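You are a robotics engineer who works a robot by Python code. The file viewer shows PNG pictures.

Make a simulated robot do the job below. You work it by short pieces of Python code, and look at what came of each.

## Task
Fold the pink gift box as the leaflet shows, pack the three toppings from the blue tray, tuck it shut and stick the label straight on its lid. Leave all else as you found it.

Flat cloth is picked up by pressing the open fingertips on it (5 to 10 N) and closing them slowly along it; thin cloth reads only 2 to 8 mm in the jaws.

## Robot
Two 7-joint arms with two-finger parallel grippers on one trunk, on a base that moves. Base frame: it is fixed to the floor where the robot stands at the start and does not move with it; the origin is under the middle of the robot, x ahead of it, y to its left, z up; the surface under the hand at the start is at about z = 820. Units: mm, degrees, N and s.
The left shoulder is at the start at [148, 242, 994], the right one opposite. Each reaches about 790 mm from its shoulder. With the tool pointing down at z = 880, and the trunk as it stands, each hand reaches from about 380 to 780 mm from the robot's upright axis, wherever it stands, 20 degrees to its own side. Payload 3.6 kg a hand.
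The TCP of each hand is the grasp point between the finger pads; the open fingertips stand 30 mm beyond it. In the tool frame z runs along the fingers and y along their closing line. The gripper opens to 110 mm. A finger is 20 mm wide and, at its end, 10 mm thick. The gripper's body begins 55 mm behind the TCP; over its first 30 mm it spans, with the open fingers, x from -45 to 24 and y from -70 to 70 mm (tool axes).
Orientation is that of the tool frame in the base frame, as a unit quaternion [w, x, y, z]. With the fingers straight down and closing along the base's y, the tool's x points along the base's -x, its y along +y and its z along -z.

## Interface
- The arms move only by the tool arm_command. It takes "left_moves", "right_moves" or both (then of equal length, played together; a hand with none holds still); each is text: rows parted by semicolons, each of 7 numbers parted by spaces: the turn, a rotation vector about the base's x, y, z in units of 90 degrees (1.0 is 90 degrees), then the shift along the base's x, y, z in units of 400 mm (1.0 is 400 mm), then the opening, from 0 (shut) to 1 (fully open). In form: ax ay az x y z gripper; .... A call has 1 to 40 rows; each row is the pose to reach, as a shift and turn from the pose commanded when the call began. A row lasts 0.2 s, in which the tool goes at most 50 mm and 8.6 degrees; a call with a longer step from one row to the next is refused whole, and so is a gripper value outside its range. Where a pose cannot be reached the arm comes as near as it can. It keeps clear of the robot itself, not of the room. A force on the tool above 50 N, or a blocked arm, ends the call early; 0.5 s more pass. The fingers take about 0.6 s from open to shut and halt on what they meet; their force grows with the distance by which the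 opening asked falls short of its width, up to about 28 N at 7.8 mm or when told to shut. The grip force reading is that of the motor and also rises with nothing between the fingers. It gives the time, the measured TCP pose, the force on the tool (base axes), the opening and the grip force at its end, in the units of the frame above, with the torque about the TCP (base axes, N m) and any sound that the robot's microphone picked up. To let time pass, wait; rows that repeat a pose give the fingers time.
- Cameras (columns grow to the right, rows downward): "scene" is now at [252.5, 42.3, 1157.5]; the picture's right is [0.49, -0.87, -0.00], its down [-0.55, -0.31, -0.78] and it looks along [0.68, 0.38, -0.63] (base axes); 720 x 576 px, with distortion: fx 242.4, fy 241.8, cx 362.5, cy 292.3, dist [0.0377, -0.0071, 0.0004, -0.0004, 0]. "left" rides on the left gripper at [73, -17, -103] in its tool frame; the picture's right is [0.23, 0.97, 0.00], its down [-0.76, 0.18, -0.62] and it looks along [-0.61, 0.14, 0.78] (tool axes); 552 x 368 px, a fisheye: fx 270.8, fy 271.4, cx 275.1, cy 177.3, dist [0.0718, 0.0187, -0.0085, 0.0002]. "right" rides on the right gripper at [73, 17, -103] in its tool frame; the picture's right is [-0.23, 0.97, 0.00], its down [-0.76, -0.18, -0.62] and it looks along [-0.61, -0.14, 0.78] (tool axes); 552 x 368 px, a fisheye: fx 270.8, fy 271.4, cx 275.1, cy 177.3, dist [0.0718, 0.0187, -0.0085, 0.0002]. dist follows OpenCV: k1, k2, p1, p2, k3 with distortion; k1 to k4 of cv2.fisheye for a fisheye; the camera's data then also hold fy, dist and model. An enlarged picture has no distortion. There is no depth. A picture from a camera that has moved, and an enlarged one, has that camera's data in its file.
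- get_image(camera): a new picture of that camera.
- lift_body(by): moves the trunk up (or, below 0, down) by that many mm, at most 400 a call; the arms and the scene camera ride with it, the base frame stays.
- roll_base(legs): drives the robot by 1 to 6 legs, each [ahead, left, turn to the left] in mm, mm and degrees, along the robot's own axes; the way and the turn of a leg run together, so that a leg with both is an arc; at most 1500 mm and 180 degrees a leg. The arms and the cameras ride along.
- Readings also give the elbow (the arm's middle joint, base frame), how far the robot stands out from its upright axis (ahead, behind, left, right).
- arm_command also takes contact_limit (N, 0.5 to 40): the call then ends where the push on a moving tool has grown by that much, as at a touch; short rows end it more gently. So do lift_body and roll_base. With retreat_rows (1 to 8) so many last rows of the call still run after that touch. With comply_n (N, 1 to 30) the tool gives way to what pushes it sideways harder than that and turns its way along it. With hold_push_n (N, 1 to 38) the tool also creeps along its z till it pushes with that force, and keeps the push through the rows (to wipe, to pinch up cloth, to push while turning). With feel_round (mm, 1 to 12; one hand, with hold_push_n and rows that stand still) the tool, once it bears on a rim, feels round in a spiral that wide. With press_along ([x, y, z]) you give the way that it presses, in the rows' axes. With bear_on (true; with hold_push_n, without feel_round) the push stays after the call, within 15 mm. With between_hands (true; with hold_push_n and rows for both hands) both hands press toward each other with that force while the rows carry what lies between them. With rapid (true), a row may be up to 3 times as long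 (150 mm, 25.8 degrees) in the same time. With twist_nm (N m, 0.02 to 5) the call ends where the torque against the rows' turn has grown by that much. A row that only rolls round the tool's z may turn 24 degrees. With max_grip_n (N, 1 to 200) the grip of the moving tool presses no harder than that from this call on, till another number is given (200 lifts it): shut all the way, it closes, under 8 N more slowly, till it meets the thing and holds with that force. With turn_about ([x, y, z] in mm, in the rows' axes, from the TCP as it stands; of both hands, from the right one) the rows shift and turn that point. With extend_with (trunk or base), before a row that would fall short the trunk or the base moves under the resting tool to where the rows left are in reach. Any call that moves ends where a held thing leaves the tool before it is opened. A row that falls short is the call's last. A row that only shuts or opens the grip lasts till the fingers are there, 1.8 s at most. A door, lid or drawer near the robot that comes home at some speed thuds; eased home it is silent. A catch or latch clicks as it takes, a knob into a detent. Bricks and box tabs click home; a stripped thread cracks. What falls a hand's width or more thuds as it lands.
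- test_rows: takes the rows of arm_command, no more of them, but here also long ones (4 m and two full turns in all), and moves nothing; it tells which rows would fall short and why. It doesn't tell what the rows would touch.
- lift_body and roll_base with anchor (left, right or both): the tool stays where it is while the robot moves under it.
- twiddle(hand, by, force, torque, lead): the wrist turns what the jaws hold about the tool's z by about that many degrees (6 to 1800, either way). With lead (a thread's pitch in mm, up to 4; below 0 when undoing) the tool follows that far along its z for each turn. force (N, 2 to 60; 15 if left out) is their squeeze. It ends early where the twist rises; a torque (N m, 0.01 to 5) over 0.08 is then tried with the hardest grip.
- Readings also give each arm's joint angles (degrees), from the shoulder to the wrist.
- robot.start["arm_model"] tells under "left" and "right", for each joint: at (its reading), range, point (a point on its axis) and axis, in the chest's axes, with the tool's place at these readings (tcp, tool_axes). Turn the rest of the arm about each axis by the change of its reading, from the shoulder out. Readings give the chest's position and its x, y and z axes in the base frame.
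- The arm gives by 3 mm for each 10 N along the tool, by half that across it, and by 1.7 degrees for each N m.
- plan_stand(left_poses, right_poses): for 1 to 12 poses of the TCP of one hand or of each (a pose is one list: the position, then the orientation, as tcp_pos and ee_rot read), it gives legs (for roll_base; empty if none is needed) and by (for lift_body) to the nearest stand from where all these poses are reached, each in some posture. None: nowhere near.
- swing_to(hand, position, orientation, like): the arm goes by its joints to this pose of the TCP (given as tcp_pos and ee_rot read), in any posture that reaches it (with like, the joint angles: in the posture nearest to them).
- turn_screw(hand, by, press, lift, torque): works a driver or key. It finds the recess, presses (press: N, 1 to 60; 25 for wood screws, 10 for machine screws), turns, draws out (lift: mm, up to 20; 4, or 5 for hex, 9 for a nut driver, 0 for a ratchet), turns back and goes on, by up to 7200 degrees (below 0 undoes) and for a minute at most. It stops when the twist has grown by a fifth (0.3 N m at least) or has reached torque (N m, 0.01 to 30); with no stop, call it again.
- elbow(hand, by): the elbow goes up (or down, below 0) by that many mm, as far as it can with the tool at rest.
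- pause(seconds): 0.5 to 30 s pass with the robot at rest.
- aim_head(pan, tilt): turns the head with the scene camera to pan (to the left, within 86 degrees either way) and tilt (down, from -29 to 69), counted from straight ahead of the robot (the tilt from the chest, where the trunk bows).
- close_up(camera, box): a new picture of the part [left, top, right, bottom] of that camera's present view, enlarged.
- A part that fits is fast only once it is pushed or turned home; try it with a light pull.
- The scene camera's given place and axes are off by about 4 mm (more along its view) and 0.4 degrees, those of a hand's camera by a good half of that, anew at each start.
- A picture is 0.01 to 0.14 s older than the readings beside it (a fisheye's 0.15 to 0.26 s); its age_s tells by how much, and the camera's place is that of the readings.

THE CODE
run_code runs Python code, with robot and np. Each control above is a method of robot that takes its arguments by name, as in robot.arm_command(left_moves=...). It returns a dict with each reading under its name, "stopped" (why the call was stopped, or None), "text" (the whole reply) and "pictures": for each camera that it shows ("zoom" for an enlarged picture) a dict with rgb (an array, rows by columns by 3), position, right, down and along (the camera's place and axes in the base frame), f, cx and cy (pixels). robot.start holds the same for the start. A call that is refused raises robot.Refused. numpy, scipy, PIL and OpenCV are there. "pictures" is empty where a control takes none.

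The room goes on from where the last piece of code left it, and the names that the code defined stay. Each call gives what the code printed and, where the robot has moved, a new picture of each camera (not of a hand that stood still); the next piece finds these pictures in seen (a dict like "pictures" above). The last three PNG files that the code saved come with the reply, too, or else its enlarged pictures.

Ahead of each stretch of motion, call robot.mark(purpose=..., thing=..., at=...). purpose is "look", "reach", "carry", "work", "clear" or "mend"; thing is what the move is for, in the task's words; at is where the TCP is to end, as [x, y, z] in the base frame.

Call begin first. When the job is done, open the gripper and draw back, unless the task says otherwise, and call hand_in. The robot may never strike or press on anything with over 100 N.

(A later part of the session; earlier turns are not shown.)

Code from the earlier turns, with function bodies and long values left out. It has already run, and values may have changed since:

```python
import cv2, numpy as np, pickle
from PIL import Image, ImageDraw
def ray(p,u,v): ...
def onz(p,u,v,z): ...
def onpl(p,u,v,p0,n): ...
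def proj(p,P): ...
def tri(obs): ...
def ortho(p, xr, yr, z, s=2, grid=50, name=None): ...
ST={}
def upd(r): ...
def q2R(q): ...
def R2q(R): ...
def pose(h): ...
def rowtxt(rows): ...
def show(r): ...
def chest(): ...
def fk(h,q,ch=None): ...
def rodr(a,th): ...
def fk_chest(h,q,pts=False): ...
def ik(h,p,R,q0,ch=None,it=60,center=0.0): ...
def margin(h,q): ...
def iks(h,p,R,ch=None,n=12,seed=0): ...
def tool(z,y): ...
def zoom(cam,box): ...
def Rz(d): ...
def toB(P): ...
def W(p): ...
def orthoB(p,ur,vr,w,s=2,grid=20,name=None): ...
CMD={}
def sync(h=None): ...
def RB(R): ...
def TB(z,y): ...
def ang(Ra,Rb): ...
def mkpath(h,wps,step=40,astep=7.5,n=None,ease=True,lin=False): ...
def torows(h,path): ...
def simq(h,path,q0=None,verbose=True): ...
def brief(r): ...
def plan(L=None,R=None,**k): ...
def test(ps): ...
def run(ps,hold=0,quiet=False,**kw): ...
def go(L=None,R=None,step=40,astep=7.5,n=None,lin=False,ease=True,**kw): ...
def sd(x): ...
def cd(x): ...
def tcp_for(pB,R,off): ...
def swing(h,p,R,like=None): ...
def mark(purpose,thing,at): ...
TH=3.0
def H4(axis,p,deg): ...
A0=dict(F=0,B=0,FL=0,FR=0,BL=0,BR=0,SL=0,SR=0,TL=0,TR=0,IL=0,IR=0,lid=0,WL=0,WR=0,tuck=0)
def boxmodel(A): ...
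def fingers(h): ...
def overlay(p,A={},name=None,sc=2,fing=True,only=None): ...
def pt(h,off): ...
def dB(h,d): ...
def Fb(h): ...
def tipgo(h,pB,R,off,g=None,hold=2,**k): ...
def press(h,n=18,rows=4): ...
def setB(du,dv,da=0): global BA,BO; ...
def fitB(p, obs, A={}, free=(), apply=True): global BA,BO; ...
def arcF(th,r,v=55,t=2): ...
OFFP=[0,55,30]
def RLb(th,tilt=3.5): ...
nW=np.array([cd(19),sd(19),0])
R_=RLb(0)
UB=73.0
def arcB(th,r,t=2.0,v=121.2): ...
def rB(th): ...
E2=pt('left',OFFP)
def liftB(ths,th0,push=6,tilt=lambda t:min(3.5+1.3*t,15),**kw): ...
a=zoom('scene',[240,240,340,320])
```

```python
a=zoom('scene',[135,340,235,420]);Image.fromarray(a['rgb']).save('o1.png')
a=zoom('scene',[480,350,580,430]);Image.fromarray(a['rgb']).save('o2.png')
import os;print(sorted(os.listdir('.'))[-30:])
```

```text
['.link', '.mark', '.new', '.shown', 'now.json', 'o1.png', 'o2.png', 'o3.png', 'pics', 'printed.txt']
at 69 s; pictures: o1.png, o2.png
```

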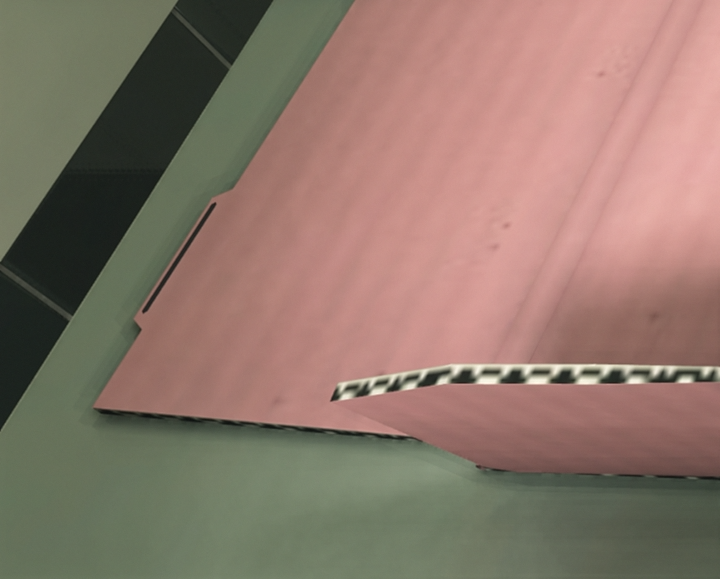

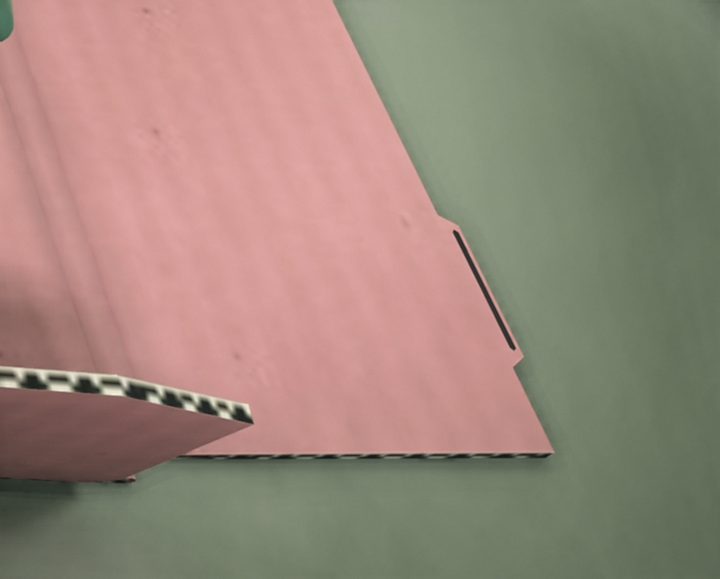

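```python
def Rx(d): return rodr(np.array([1.,0,0]),np.radians(d))
def Ry(d): return rodr(np.array([0,1.,0]),np.radians(d))
R00=tool([0,0,-1],[1,0,0])
def RP(yaw,al,ro): return RB(Rz(yaw)@Ry(al)@Rx(-ro)@R00)
OA=[-10,55,30];OB=[10,55,30]
eW=np.array([-sd(19),cd(19),0]);EA=E2-9*eW;print(EA)
R_=RP(11,3.5,0)
mark('mend','pink gift box (lid corner, to raise the back wall)',tcp_for(EA,R_,OA))
go(L=[(tcp_for(EA+3*nW+[0,0,25],R_,OA),R_,1),(tcp_for(EA+3*nW+[0,0,-0.2],R_,OA),R_,1)],step=18,quiet=True);print(pt('left',OA),Fb('left'))
r=go(L=[(dB('left',-12*nW),None,None)],step=2,ease=False,contact_limit=4,quiet=True)
EA=pt('left',OA);print(EA,Fb('left'),r['stopped'])
seq=[(0,11,3.5,0),(0,11,3.5,0),(2,11,3.5,1),(6,11,4.5,6),(10,11,6,12),(14,11,7.5,18),(15,17,8,18),(15,19.5,8,18)]
path=[(tcp_for(EA+[-h*h/400,0,h],RP(y,a,ro),OA),RP(y,a,ro),1) for h,y,a,ro in seq]
Bc=toB(path[-1][0]+path[-1][1]@np.array([10,55,24.]))
path.append((tcp_for(Bc,RP(24,8,18),[10,55,24]),RP(24,8,18),1))
CMD['left']=(pose('left')[0],R_,1)
test({'left':path})
```

```text
[278.7 112.4   0.4]
[282.  111.9   1.3] [-0.3  0.  -1.6]
[278.1 111.4   1.7] [1.1 1.6 0.4] stopped in row 4 (left hand): the force on the tool changed by as much as was asked; the commanded pose now lies on the row's line, as far along as the tool got
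left sim: err 0.0 minmargin 30 jump 6 [ 105.   21.  -68.   63.  129. -114.   11.] elbow [-19. 314. 160.]
9 rows: every row is in reach
at 72 s; pictures: scene, left
```

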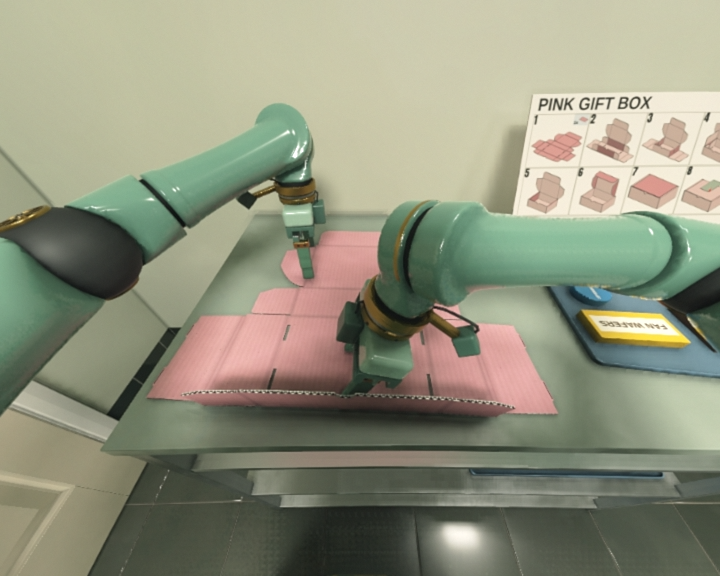

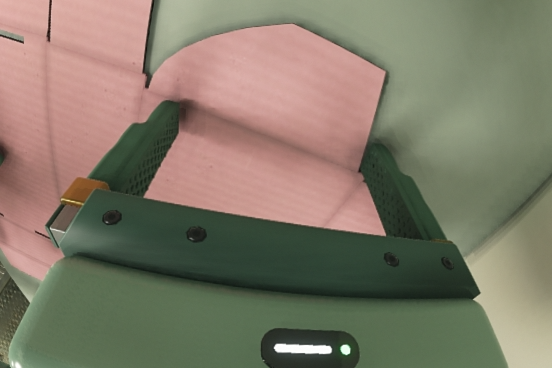

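```python
mark('work','pink gift box (fold the back wall up)',path[-1][0])
go(L=[(dB('left',0.3*nW+[0,0,-2.2]),None,None)],n=1,hold=1,quiet=True);EA=pt('left',OA);print(EA,Fb('left'))
path=[(tcp_for(EA+[-h*h/400,0,h],RP(y,a,ro),OA),RP(y,a,ro),1) for h,y,a,ro in seq]
Bc=toB(path[-1][0]+path[-1][1]@np.array([10,55,24.]))
path.append((tcp_for(Bc,RP(24,8,18),[10,55,24]),RP(24,8,18),1))
CMD['left']=(tcp_for(EA,R_,OA),R_,1)
r=run({'left':path},hold=1,hold_push_n=8,press_along=[float(x) for x in RB(-nW)])
print(pt('left',OA),pt('left',OB))
a=zoom('left',[320,100,440,220])
```

```text
[278.4 110.5   0.7] [ 0.  -0.6  1.9]
t 75.0 stopped: None
  left B [224.7 109.   46.5] cmdB [224.7 109.   46.5] rotErr 0.0 F [7.5 1.2 0.3] T [  36. -238. -140.] op 110.2 gf 0.4 q [105, 22, -68, 64, 128, -113, 11]
  right B [-29.9  -7.8  33.9] cmdB [-26.3  -8.8  33.9] rotErr 0.5 F [-2.7 -0.5 23.7] T [ 50. 111. 300.] op 61.5 gf 0.0 q [109, 24, -81, 124, 117, -93, 38]
  >> left joints allow a turn about the tool's z of: [210.0, -190.0]
[279.1 112.8  14.1] [270.5 129.8   7.9]
at 75 s; pictures: scene, left, 124_zoom.png
```

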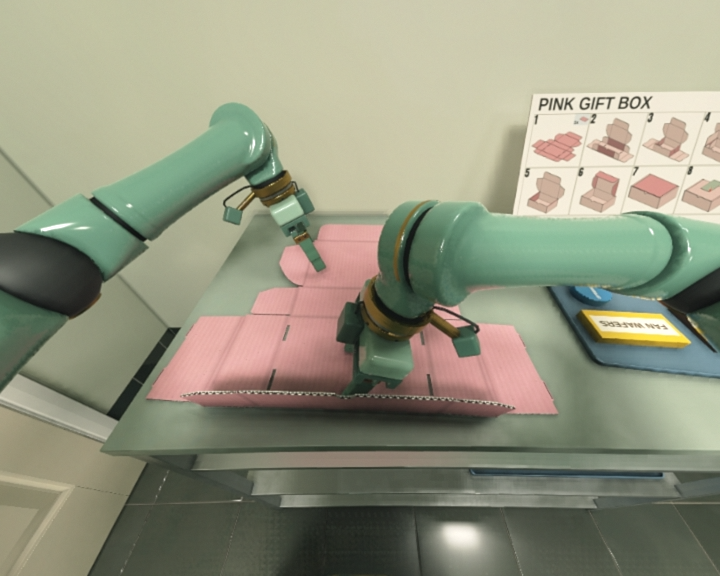

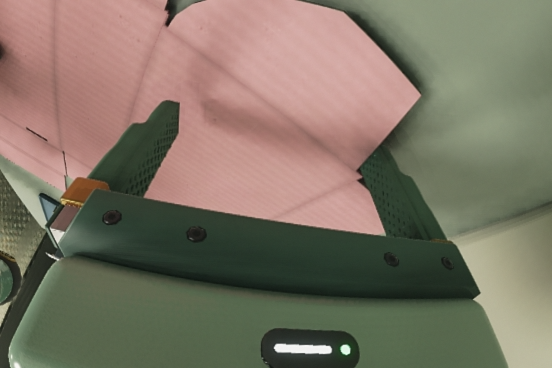

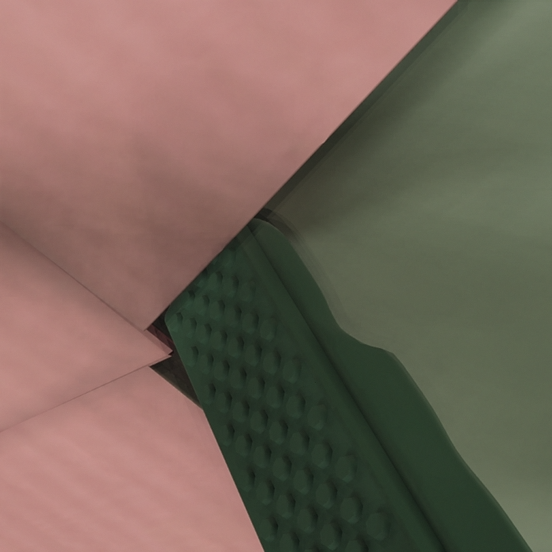

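```python
OC=[10,55,24];UB=72.
def polB(e): return np.hypot(e[0]-UB,e[2]-2),np.degrees(np.arctan2(e[2]-2,e[0]-UB))
def RC(t): return RP(np.degrees(np.arctan(np.tan(np.radians(19))*cd(t)))+5,8 if t<25 else max(0,8-(t-25)*0.3),18)
def liftC(ths,push=6.5,dr=0,**kw):
    e=pt('left',OC);r0,t0=polB(e);path=[]
    for i,t in enumerate(ths):
        rr=r0+dr*(i+1)/len(ths);path.append((tcp_for([UB+rr*cd(t),e[1],2+rr*sd(t)],RC(t),OC),RC(t),1))
    CMD['left']=(tcp_for(e,RC(t0),OC),RC(t0),1)
    if push: kw.update(hold_push_n=push,press_along=[float(x) for x in RB(-nW)])
    r=run({'left':path},quiet=True,**kw)
    e=pt('left',OC);F=Fb('left');print(e,'r %.1f th %.1f'%polB(e),'FL',F,'M %.0f'%(F[0]*(e[2]-2)-F[2]*(e[0]-UB)),'FR',Fb('right'),pt('right',[0,0,30]),r['stopped']);return r
mark('work','pink gift box (fold the back wall up)',tcp_for([UB+198*cd(22),129,2+198*sd(22)],RC(22),OC))
r=liftC([5,7,9.5,12,14.5,17,19.5,22],dr=-1,hold=1)
a=zoom('left',[320,100,440,220])
```

```text
[258.7 132.   76.1] r 200.9 th 21.7 FL [ 0.5 -0.2 -1.5] M 321 FR [-2.3  0.3 23.6] [-30.3   2.5   5.7] None
at 77 s; pictures: scene, left, 127_zoom.png
```

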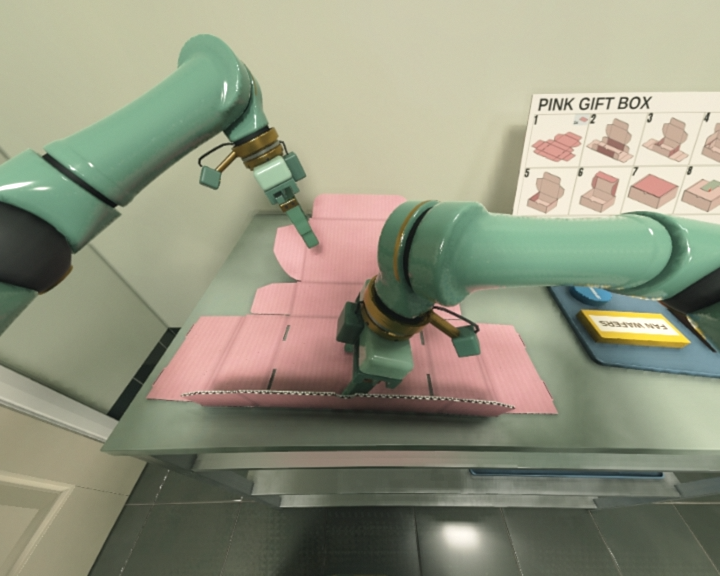

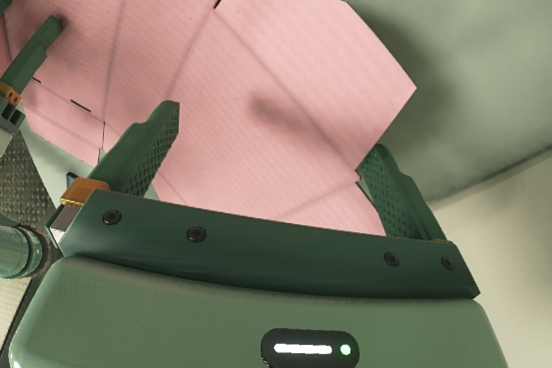

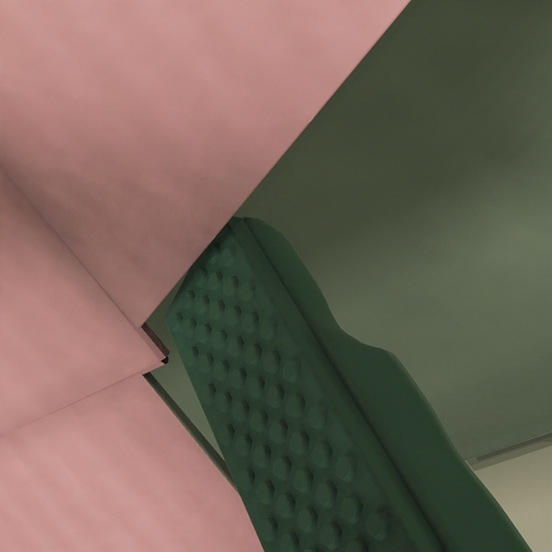

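```python
r=robot.get_image(camera='scene');print(r['text'][:600])
a=zoom('left',[320,100,440,220]);Image.fromarray(a['rgb']).save('o1.png')
ZS=zoom('scene',[230,170,420,340]);overlay(ZS,dict(F=80,B=18,lid=6),name='o2.png',sc=1)
```

```text
taken
at 77 s; pictures: o1.png, o2.png
```

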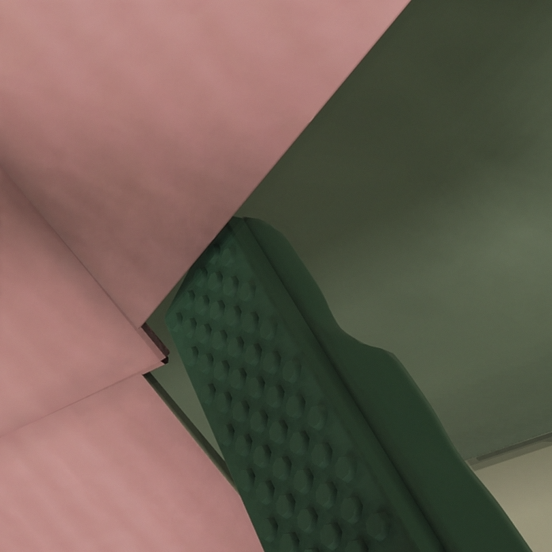

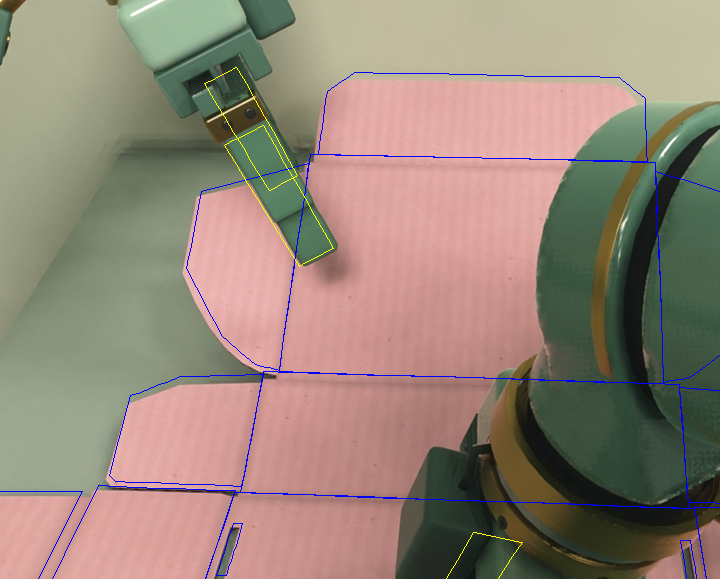

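```python
r=go(L=[(dB('left',-3.0*nW+[0,0,-0.5]),None,None)],n=1,hold=2,quiet=True)
e=pt('left',OC);F=Fb('left');print(e,'r %.1f th %.1f'%polB(e),'FL',F,'M %.0f'%(F[0]*(e[2]-2)-F[2]*(e[0]-UB)),'FR',Fb('right'))
a=zoom('left',[320,100,440,220])
```

```text
[258.2 131.4  76.2] r 200.5 th 21.7 FL [6.7 0.7 1.2] M 273 FR [-3.8 -1.6 23.9]
at 78 s; pictures: scene, 133_zoom.png
```

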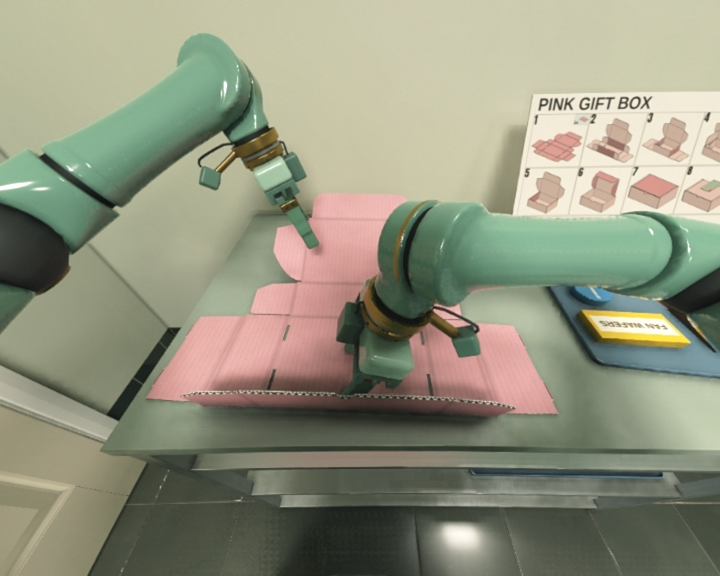

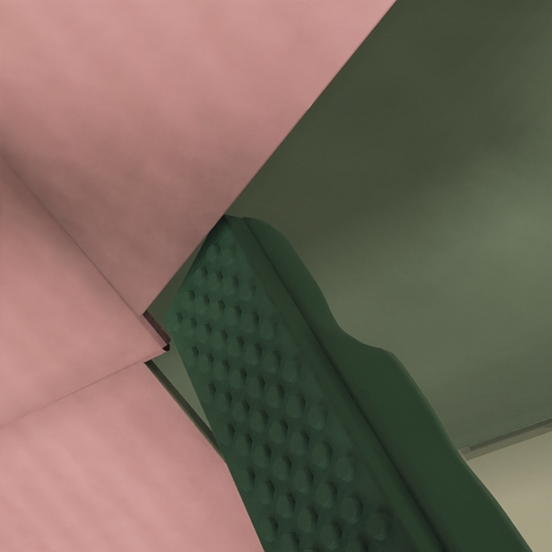

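```python
OC=[10,55,28]
mark('work','pink gift box (fold the back wall up)',tcp_for([UB+196*cd(50),129,2+196*sd(50)],RC(50),OC))
def liftC(ths,dr=0,**kw):
    p0,R0,_=CMD['left'];c0=toB(p0+R0@np.array(OC,float));e=pt('left',OC);r0,t0=polB(e);path=[]
    for i,t in enumerate(ths):
        rr=r0+dr*(i+1)/len(ths);off=Ry(-(t-t0))@(c0-e)
        path.append((tcp_for(np.array([UB+rr*cd(t),e[1],2+rr*sd(t)])+off,RC(t),OC),RC(t),1))
    r=run({'left':path},quiet=True,**kw)
    e=pt('left',OC);F=Fb('left');print(e,'r %.1f th %.1f'%polB(e),'FL',F,'M %.0f'%(F[0]*(e[2]-2)-F[2]*(e[0]-UB)),'FR',Fb('right'),pt('right',[0,0,30]),r['stopped']);return r
r=liftC([24,28,32.5,37,42,46.5,50],dr=-1.5,hold=2)
a=zoom('left',[320,100,440,220])
```

```text
[196.6 129.1 152.6] r 195.5 th 50.4 FL [4.1 1.1 1.1] M 475 FR [-3.1  0.2 24.1] [-30.4   2.5   5.7] None
at 80 s; pictures: scene, left, 136_zoom.png
```

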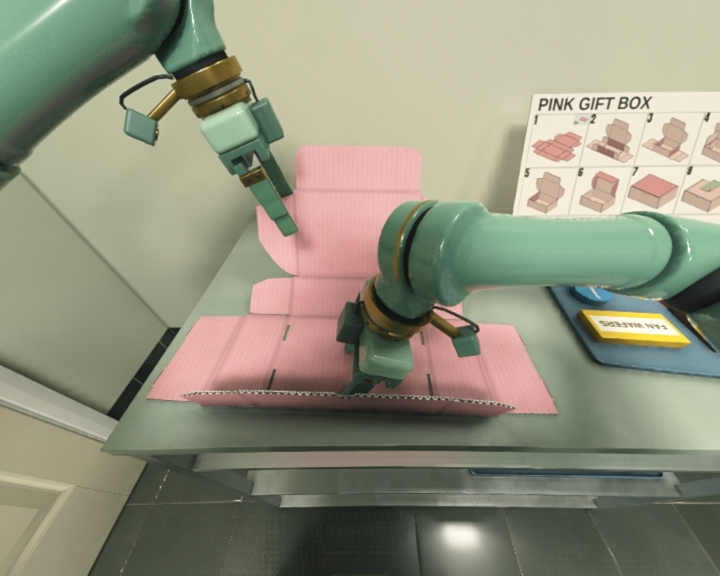

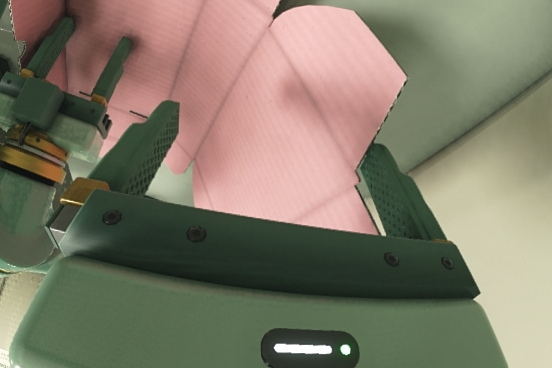

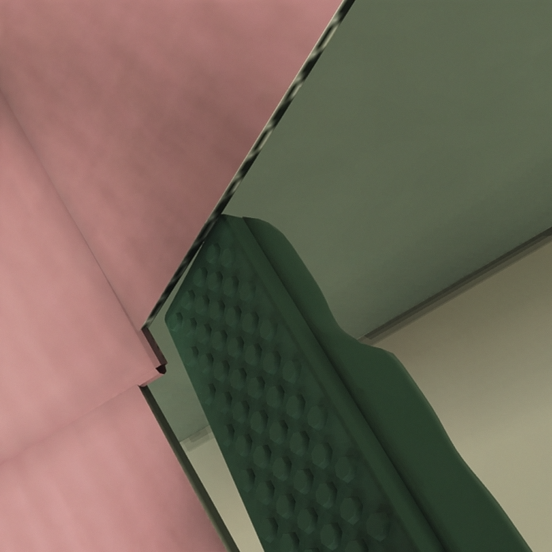

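```python
mark('work','pink gift box (fold the back wall up)',tcp_for([UB,129,196],RC(90),OC))
r=liftC([54,59,65,71,77,83,88,92],dr=-1.5,hold=1)
a=zoom('left',[320,100,440,220])
```

```text
[ 65.1 128.9 195.2] r 193.4 th 92.0 FL [ 0.6 -0.7  1.3] M 133 FR [-2.9  0.4 23.9] [-30.4   2.5   5.7] None
at 82 s; pictures: scene, left, 139_zoom.png
```

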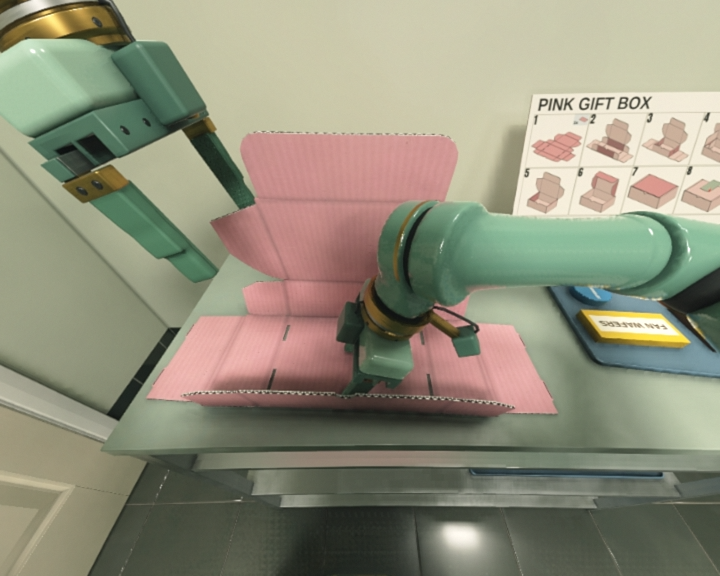

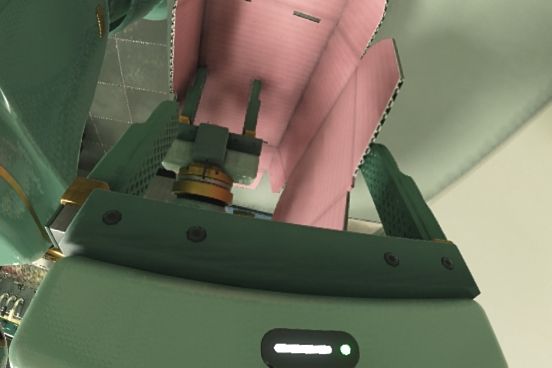

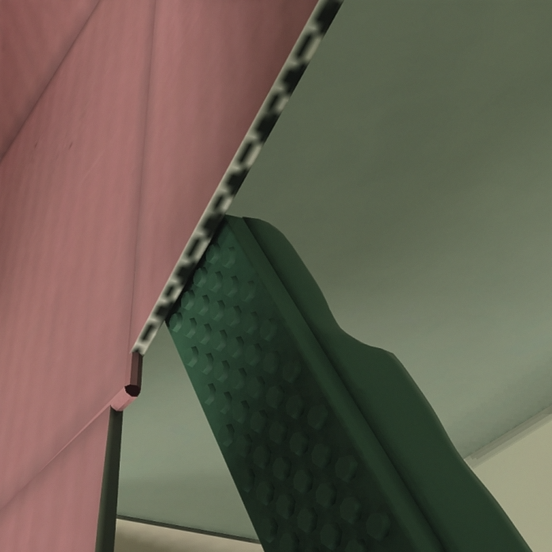

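```python
ZS=zoom('scene',[135,110,575,440]);overlay(ZS,dict(F=80,B=82,lid=15),name='o1.png',sc=2)
overlay(seen['left'],dict(F=80,B=82,lid=15),name='o2.png')
```

```text
at 82 s; pictures: o1.png, o2.png
```

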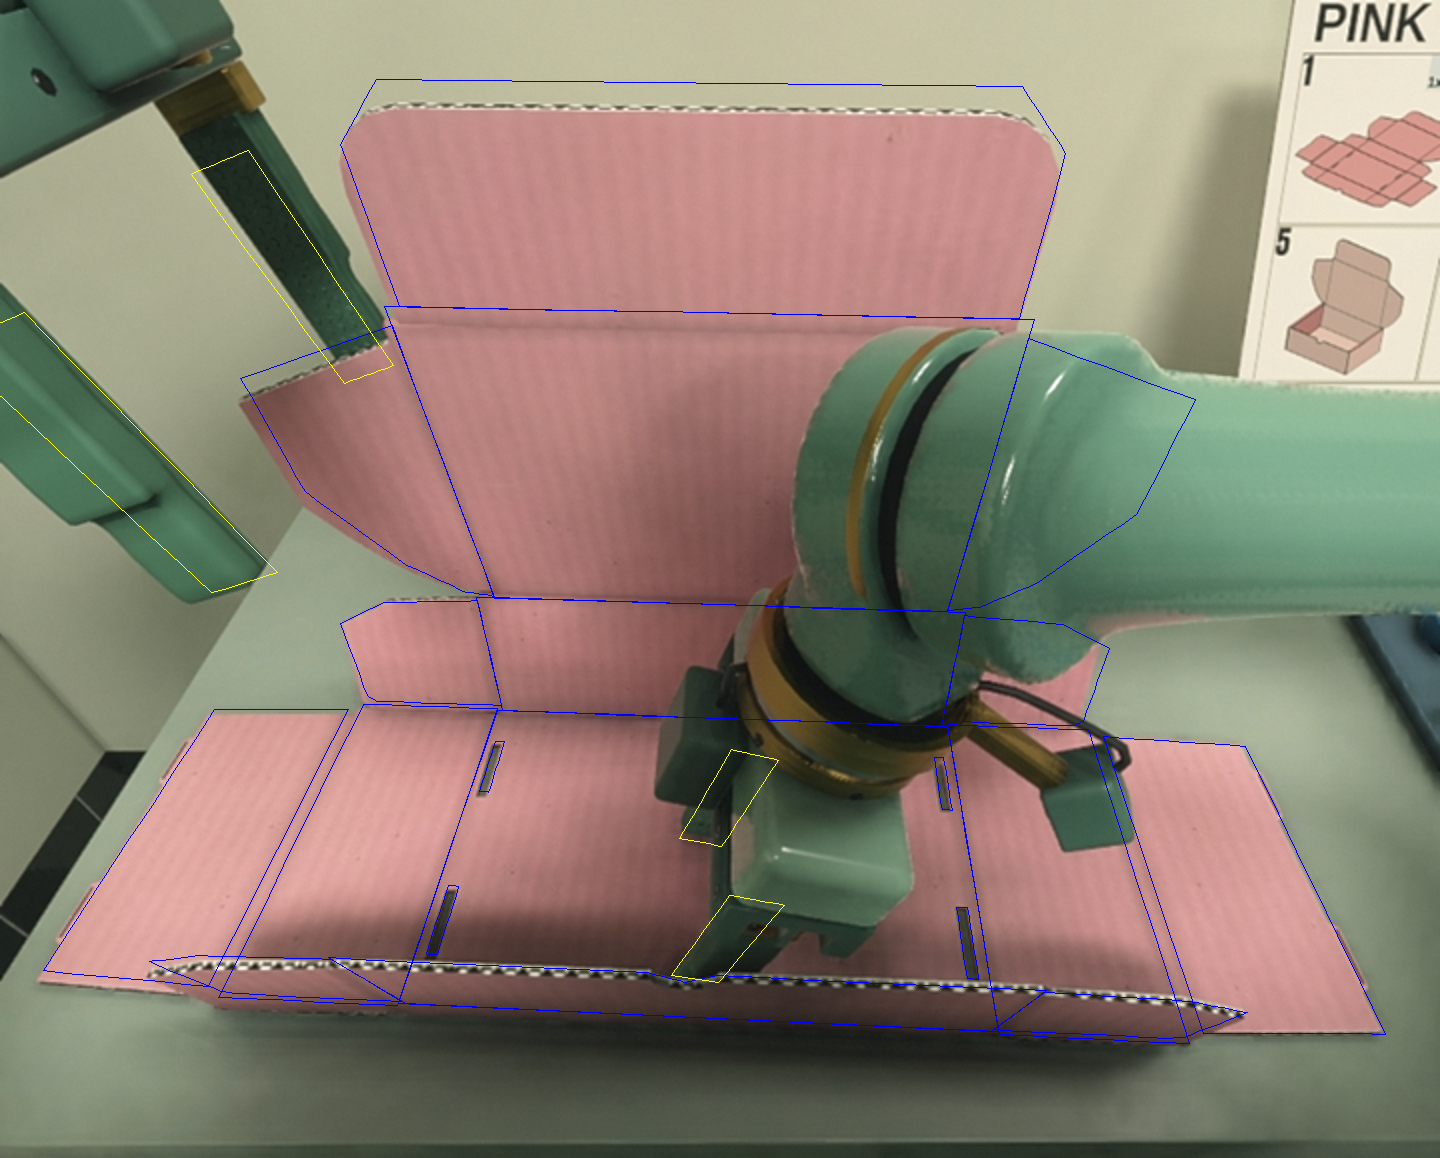

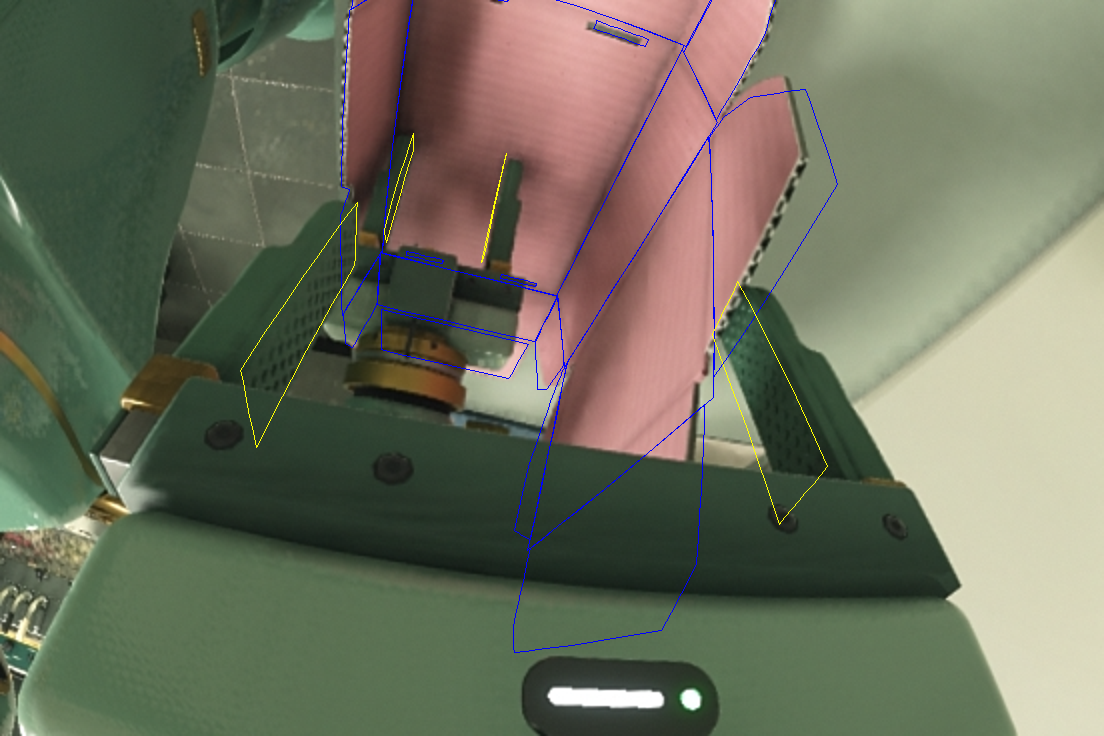

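```python
setB(-1.5,1,0.4)
OC=[0,55,30]
RLc=RP(0,0,20)
mark('work','pink gift box (ease the back wall)',tcp_for([112,124,172],RLc,OC))
go(L=[(tcp_for([88,123,188],RLc,OC),RLc,1),(tcp_for([112,122,174],RLc,OC),RLc,1)],step=12,quiet=True);print(pt('left',OC),Fb('left'))
RR4=TB([0,sd(40),-cd(40)],[-1,0,0]); pR=tcp_for([-22,-160,12],RR4,[0,0,30])
mark('reach','pink gift box (hold the right side flap down)',pR)
Rm=TB([0,sd(30),-cd(30)],[-1,0,0])
ps=plan(R=[(dB('right',[3,-8,25]),None,0.5),(tcp_for([-22,-125,38],Rm,[0,0,30]),Rm,0.45),(pR,RR4,0.45)],step=28);test(ps);run(ps,quiet=True)
press('right',15)
ZS=zoom('scene',[135,110,575,440]);overlay(ZS,dict(F=80,B=70,lid=10),name='o1.png',sc=2)
```

```text
BO [607.  355.6 820. ] BA -10.56
[114.  122.6 174.5] [0.6 0.  0.7]
right sim: err 0.0 minmargin 7 jump 11 [ 87.  71. -64. 137. 125. -72.  -7.] elbow [-163. -551.  142.]
8 rows: every row is in reach
press right [ -22.  -174.8   32.2] [ 0.   5.4 15.1] None
at 87 s; pictures: scene, right, left, o1.png
```

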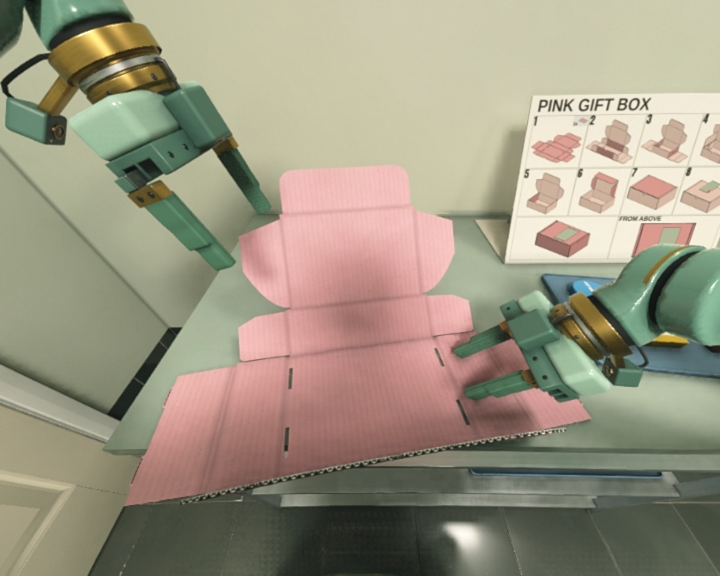

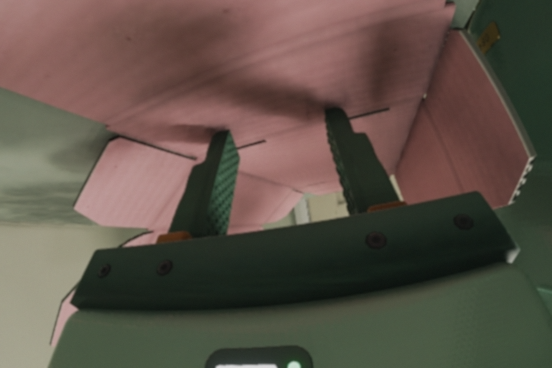

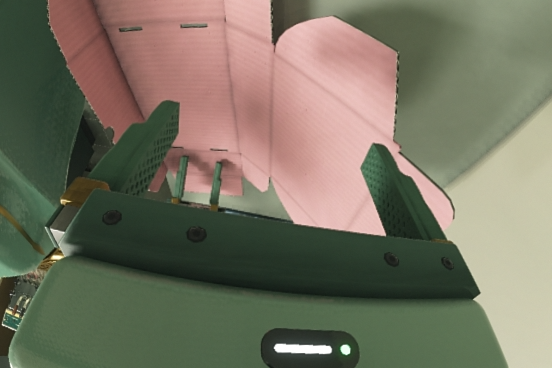

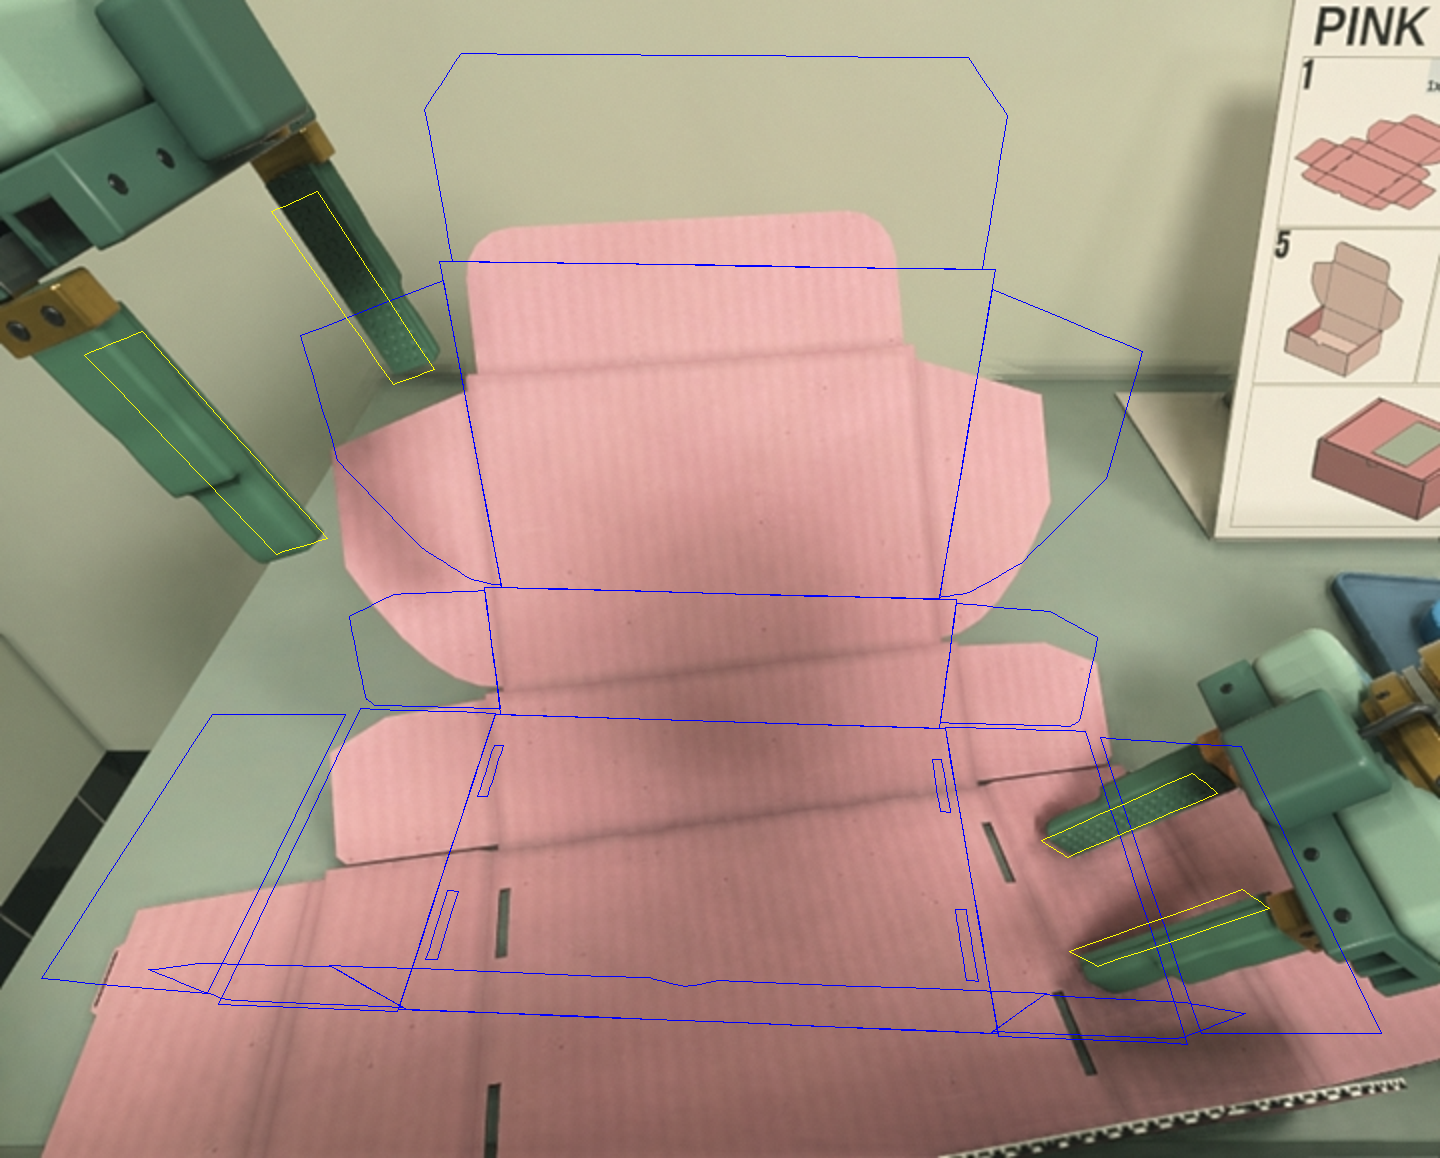

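```python
Z1=zoom('scene',[110,150,610,520]);Image.fromarray(Z1['rgb']).resize((1440,1158),Image.BICUBIC).save('o1.png')
SL=robot.get_image(camera='left')['pictures']['left']
```

```text
at 87 s; pictures: o1.png
```

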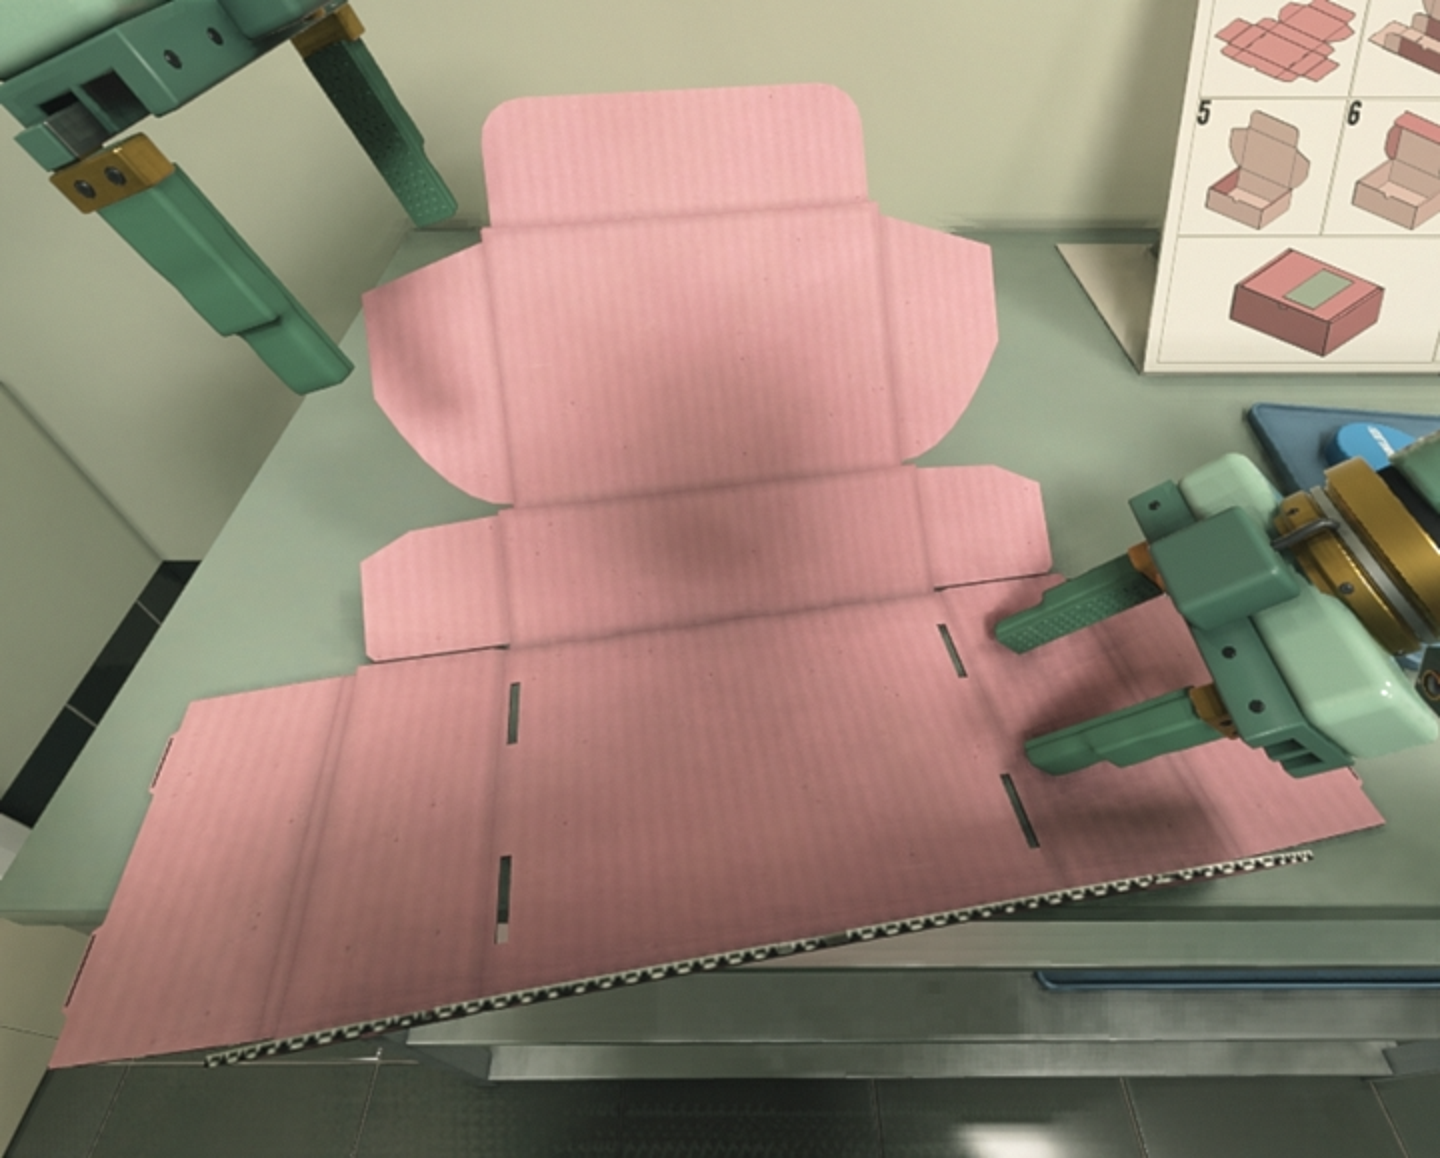

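```python
import inspect
LIDL=143.5;TUCKL=63.
def boxmodel(A):
    a=dict(A0);a.update(A);z=TH;out={}
    def add(n,M,pts): out[n]=(np.c_[np.array(pts,float),np.full(len(pts),z),np.ones(len(pts))]@M.T)[:,:3]
    I=np.eye(4);add('base',I,[(-75,-117.5),(75,-117.5),(75,117.5),(-75,117.5)])
    t0=147+a.get('LIDL',LIDL);t1=t0+a.get('TUCKL',TUCKL)
    F=H4([0,1,0],[-75,0,z],a['F']);B=H4([0,-1,0],[75,0,z],a['B']);Ld=B@H4([0,-1,0],[147,0,z],a['lid']);Tk=Ld@H4([0,-1,0],[t0,0,z],a['tuck'])
    add('F',F,[(-75,-114.5),(-147,-114.5),(-147,-11),(-136,0),(-147,11),(-147,114.5),(-75,114.5)]);add('B',B,[(75,-114.5),(147,-114.5),(147,114.5),(75,114.5)])
    add('lid',Ld,[(147,-106),(t0,-106),(t0,106),(147,106)]);add('tuck',Tk,[(t0,-101),(t1-16,-101),(t1,-85),(t1,85),(t1-16,101),(t0,101)])
    for s,n in((1,'L'),(-1,'R')):
        for M,f,k in((F,-1,'F'),(B,1,'B')):
            add(k+n,M@H4([s,0,0],[0,s*114.5,z],a[k+n]),[(f*78.5,s*114.5),(f*78.5,s*181),(f*82,s*185),(f*129,s*185),(f*142,s*160),(f*145,s*114.5)])
        S=H4([s,0,0],[0,s*117.5,z],a['S'+n]);T=S@H4([s,0,0],[0,s*189.5,z],a['T'+n]);In=T@H4([s,0,0],[0,s*196,z],a['I'+n])
        add('S'+n,S,[(-76,s*117.5),(-76,s*189.5),(76,s*189.5),(76,s*117.5)]);add('I'+n,In,[(-72,s*196),(-69,s*266),(69,s*266),(72,s*196)])
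        add('W'+n,Ld@H4([s,0,0],[0,s*106,z],a['W'+n]),[(148,s*106),(151,s*120),(168,s*143),(209,s*168),(t0-28,s*168),(t0-7,s*106)])
        for f in(1,-1): add('slot%s%d'%(n,f),I,[(f*24.5,s*108.3),(f*55,s*108.3),(f*55,s*113),(f*24.5,s*113)])
    return out
def h2(o): return [(a,b,u/2,v/2) for a,b,u,v in o]
obs=h2([('IL',1,49,1067),('IL',2,190,703),('SL',2,358,667),('IR',1,1385,822),('slotL1',1,520,683),('slotR1',1,937,626),('slotR-1',1,1031,847),('slotL-1',1,508,942),
('B',1,916,464),('B',2,498,510),('BL',3,360,561),('BR',3,1039,483),('lid',1,877,201),('lid',2,481,229),('WL',4,362,294),('WR',4,991,246),('FL',3,205,1057),('FR',3,1312,851)])
setB(-45,-10,8)
x=fitB(Z1,obs,dict(F=80,B=40,lid=3,WL=2,LIDL=144),free=('F','B','lid','WL','LIDL'))
AN=dict(F=x[3],B=x[4],lid=x[5],WL=x[6])
overlay(Z1,AN,name='o1.png',sc=2);overlay(SL,AN,name='o2.png')
print('robot in B',toB([*ST['robot x, y, heading'][:2],820]),pt('right',[0,25,30]),pt('right',[0,-25,30]),pt('left',OC))
TE=[onz(Z1,u/2,v/2,820.5) for u,v in((0,910),(1440,905),(405,230))];print('table corners',TE,[toB(t) for t in TE])
```

```text
BO [560.9 354.  820. ] BA -2.56
shift [-13.4 -19.5   3.1] {'F': np.float64(81.2), 'B': np.float64(38.1), 'lid': np.float64(10.3), 'WL': np.float64(0.5), 'LIDL': np.float64(144.7)} res [-1.  1.  1. -0.  0.  0.  2.  0.  0. -0.  0. -1. -0.  1. -0. -1. -0. -1.  0. -0.  0. -0. -0. -1.  1.  0. -0.  0. -0.  0. -1. -1. -2. -0.  2. -1.]
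BO [546.6 335.2 820. ] BA 0.5
robot in B [-386.6   79.3    0. ] [ -15.4 -123.6    9.4] [  33.7 -133.     9.4] [194.5 120.  173.9]
table corners [array([531.6, 646.5, 820.5]), array([449.1,  70.5, 820.5]), array([1095.7,  580. ,  820.5])] [array([-12.3, 311.4,   0.5]), array([ -99.8, -263.8,    0.5]), array([551.2, 239.9,   0.5])]
at 87 s; pictures: o1.png, o2.png
```

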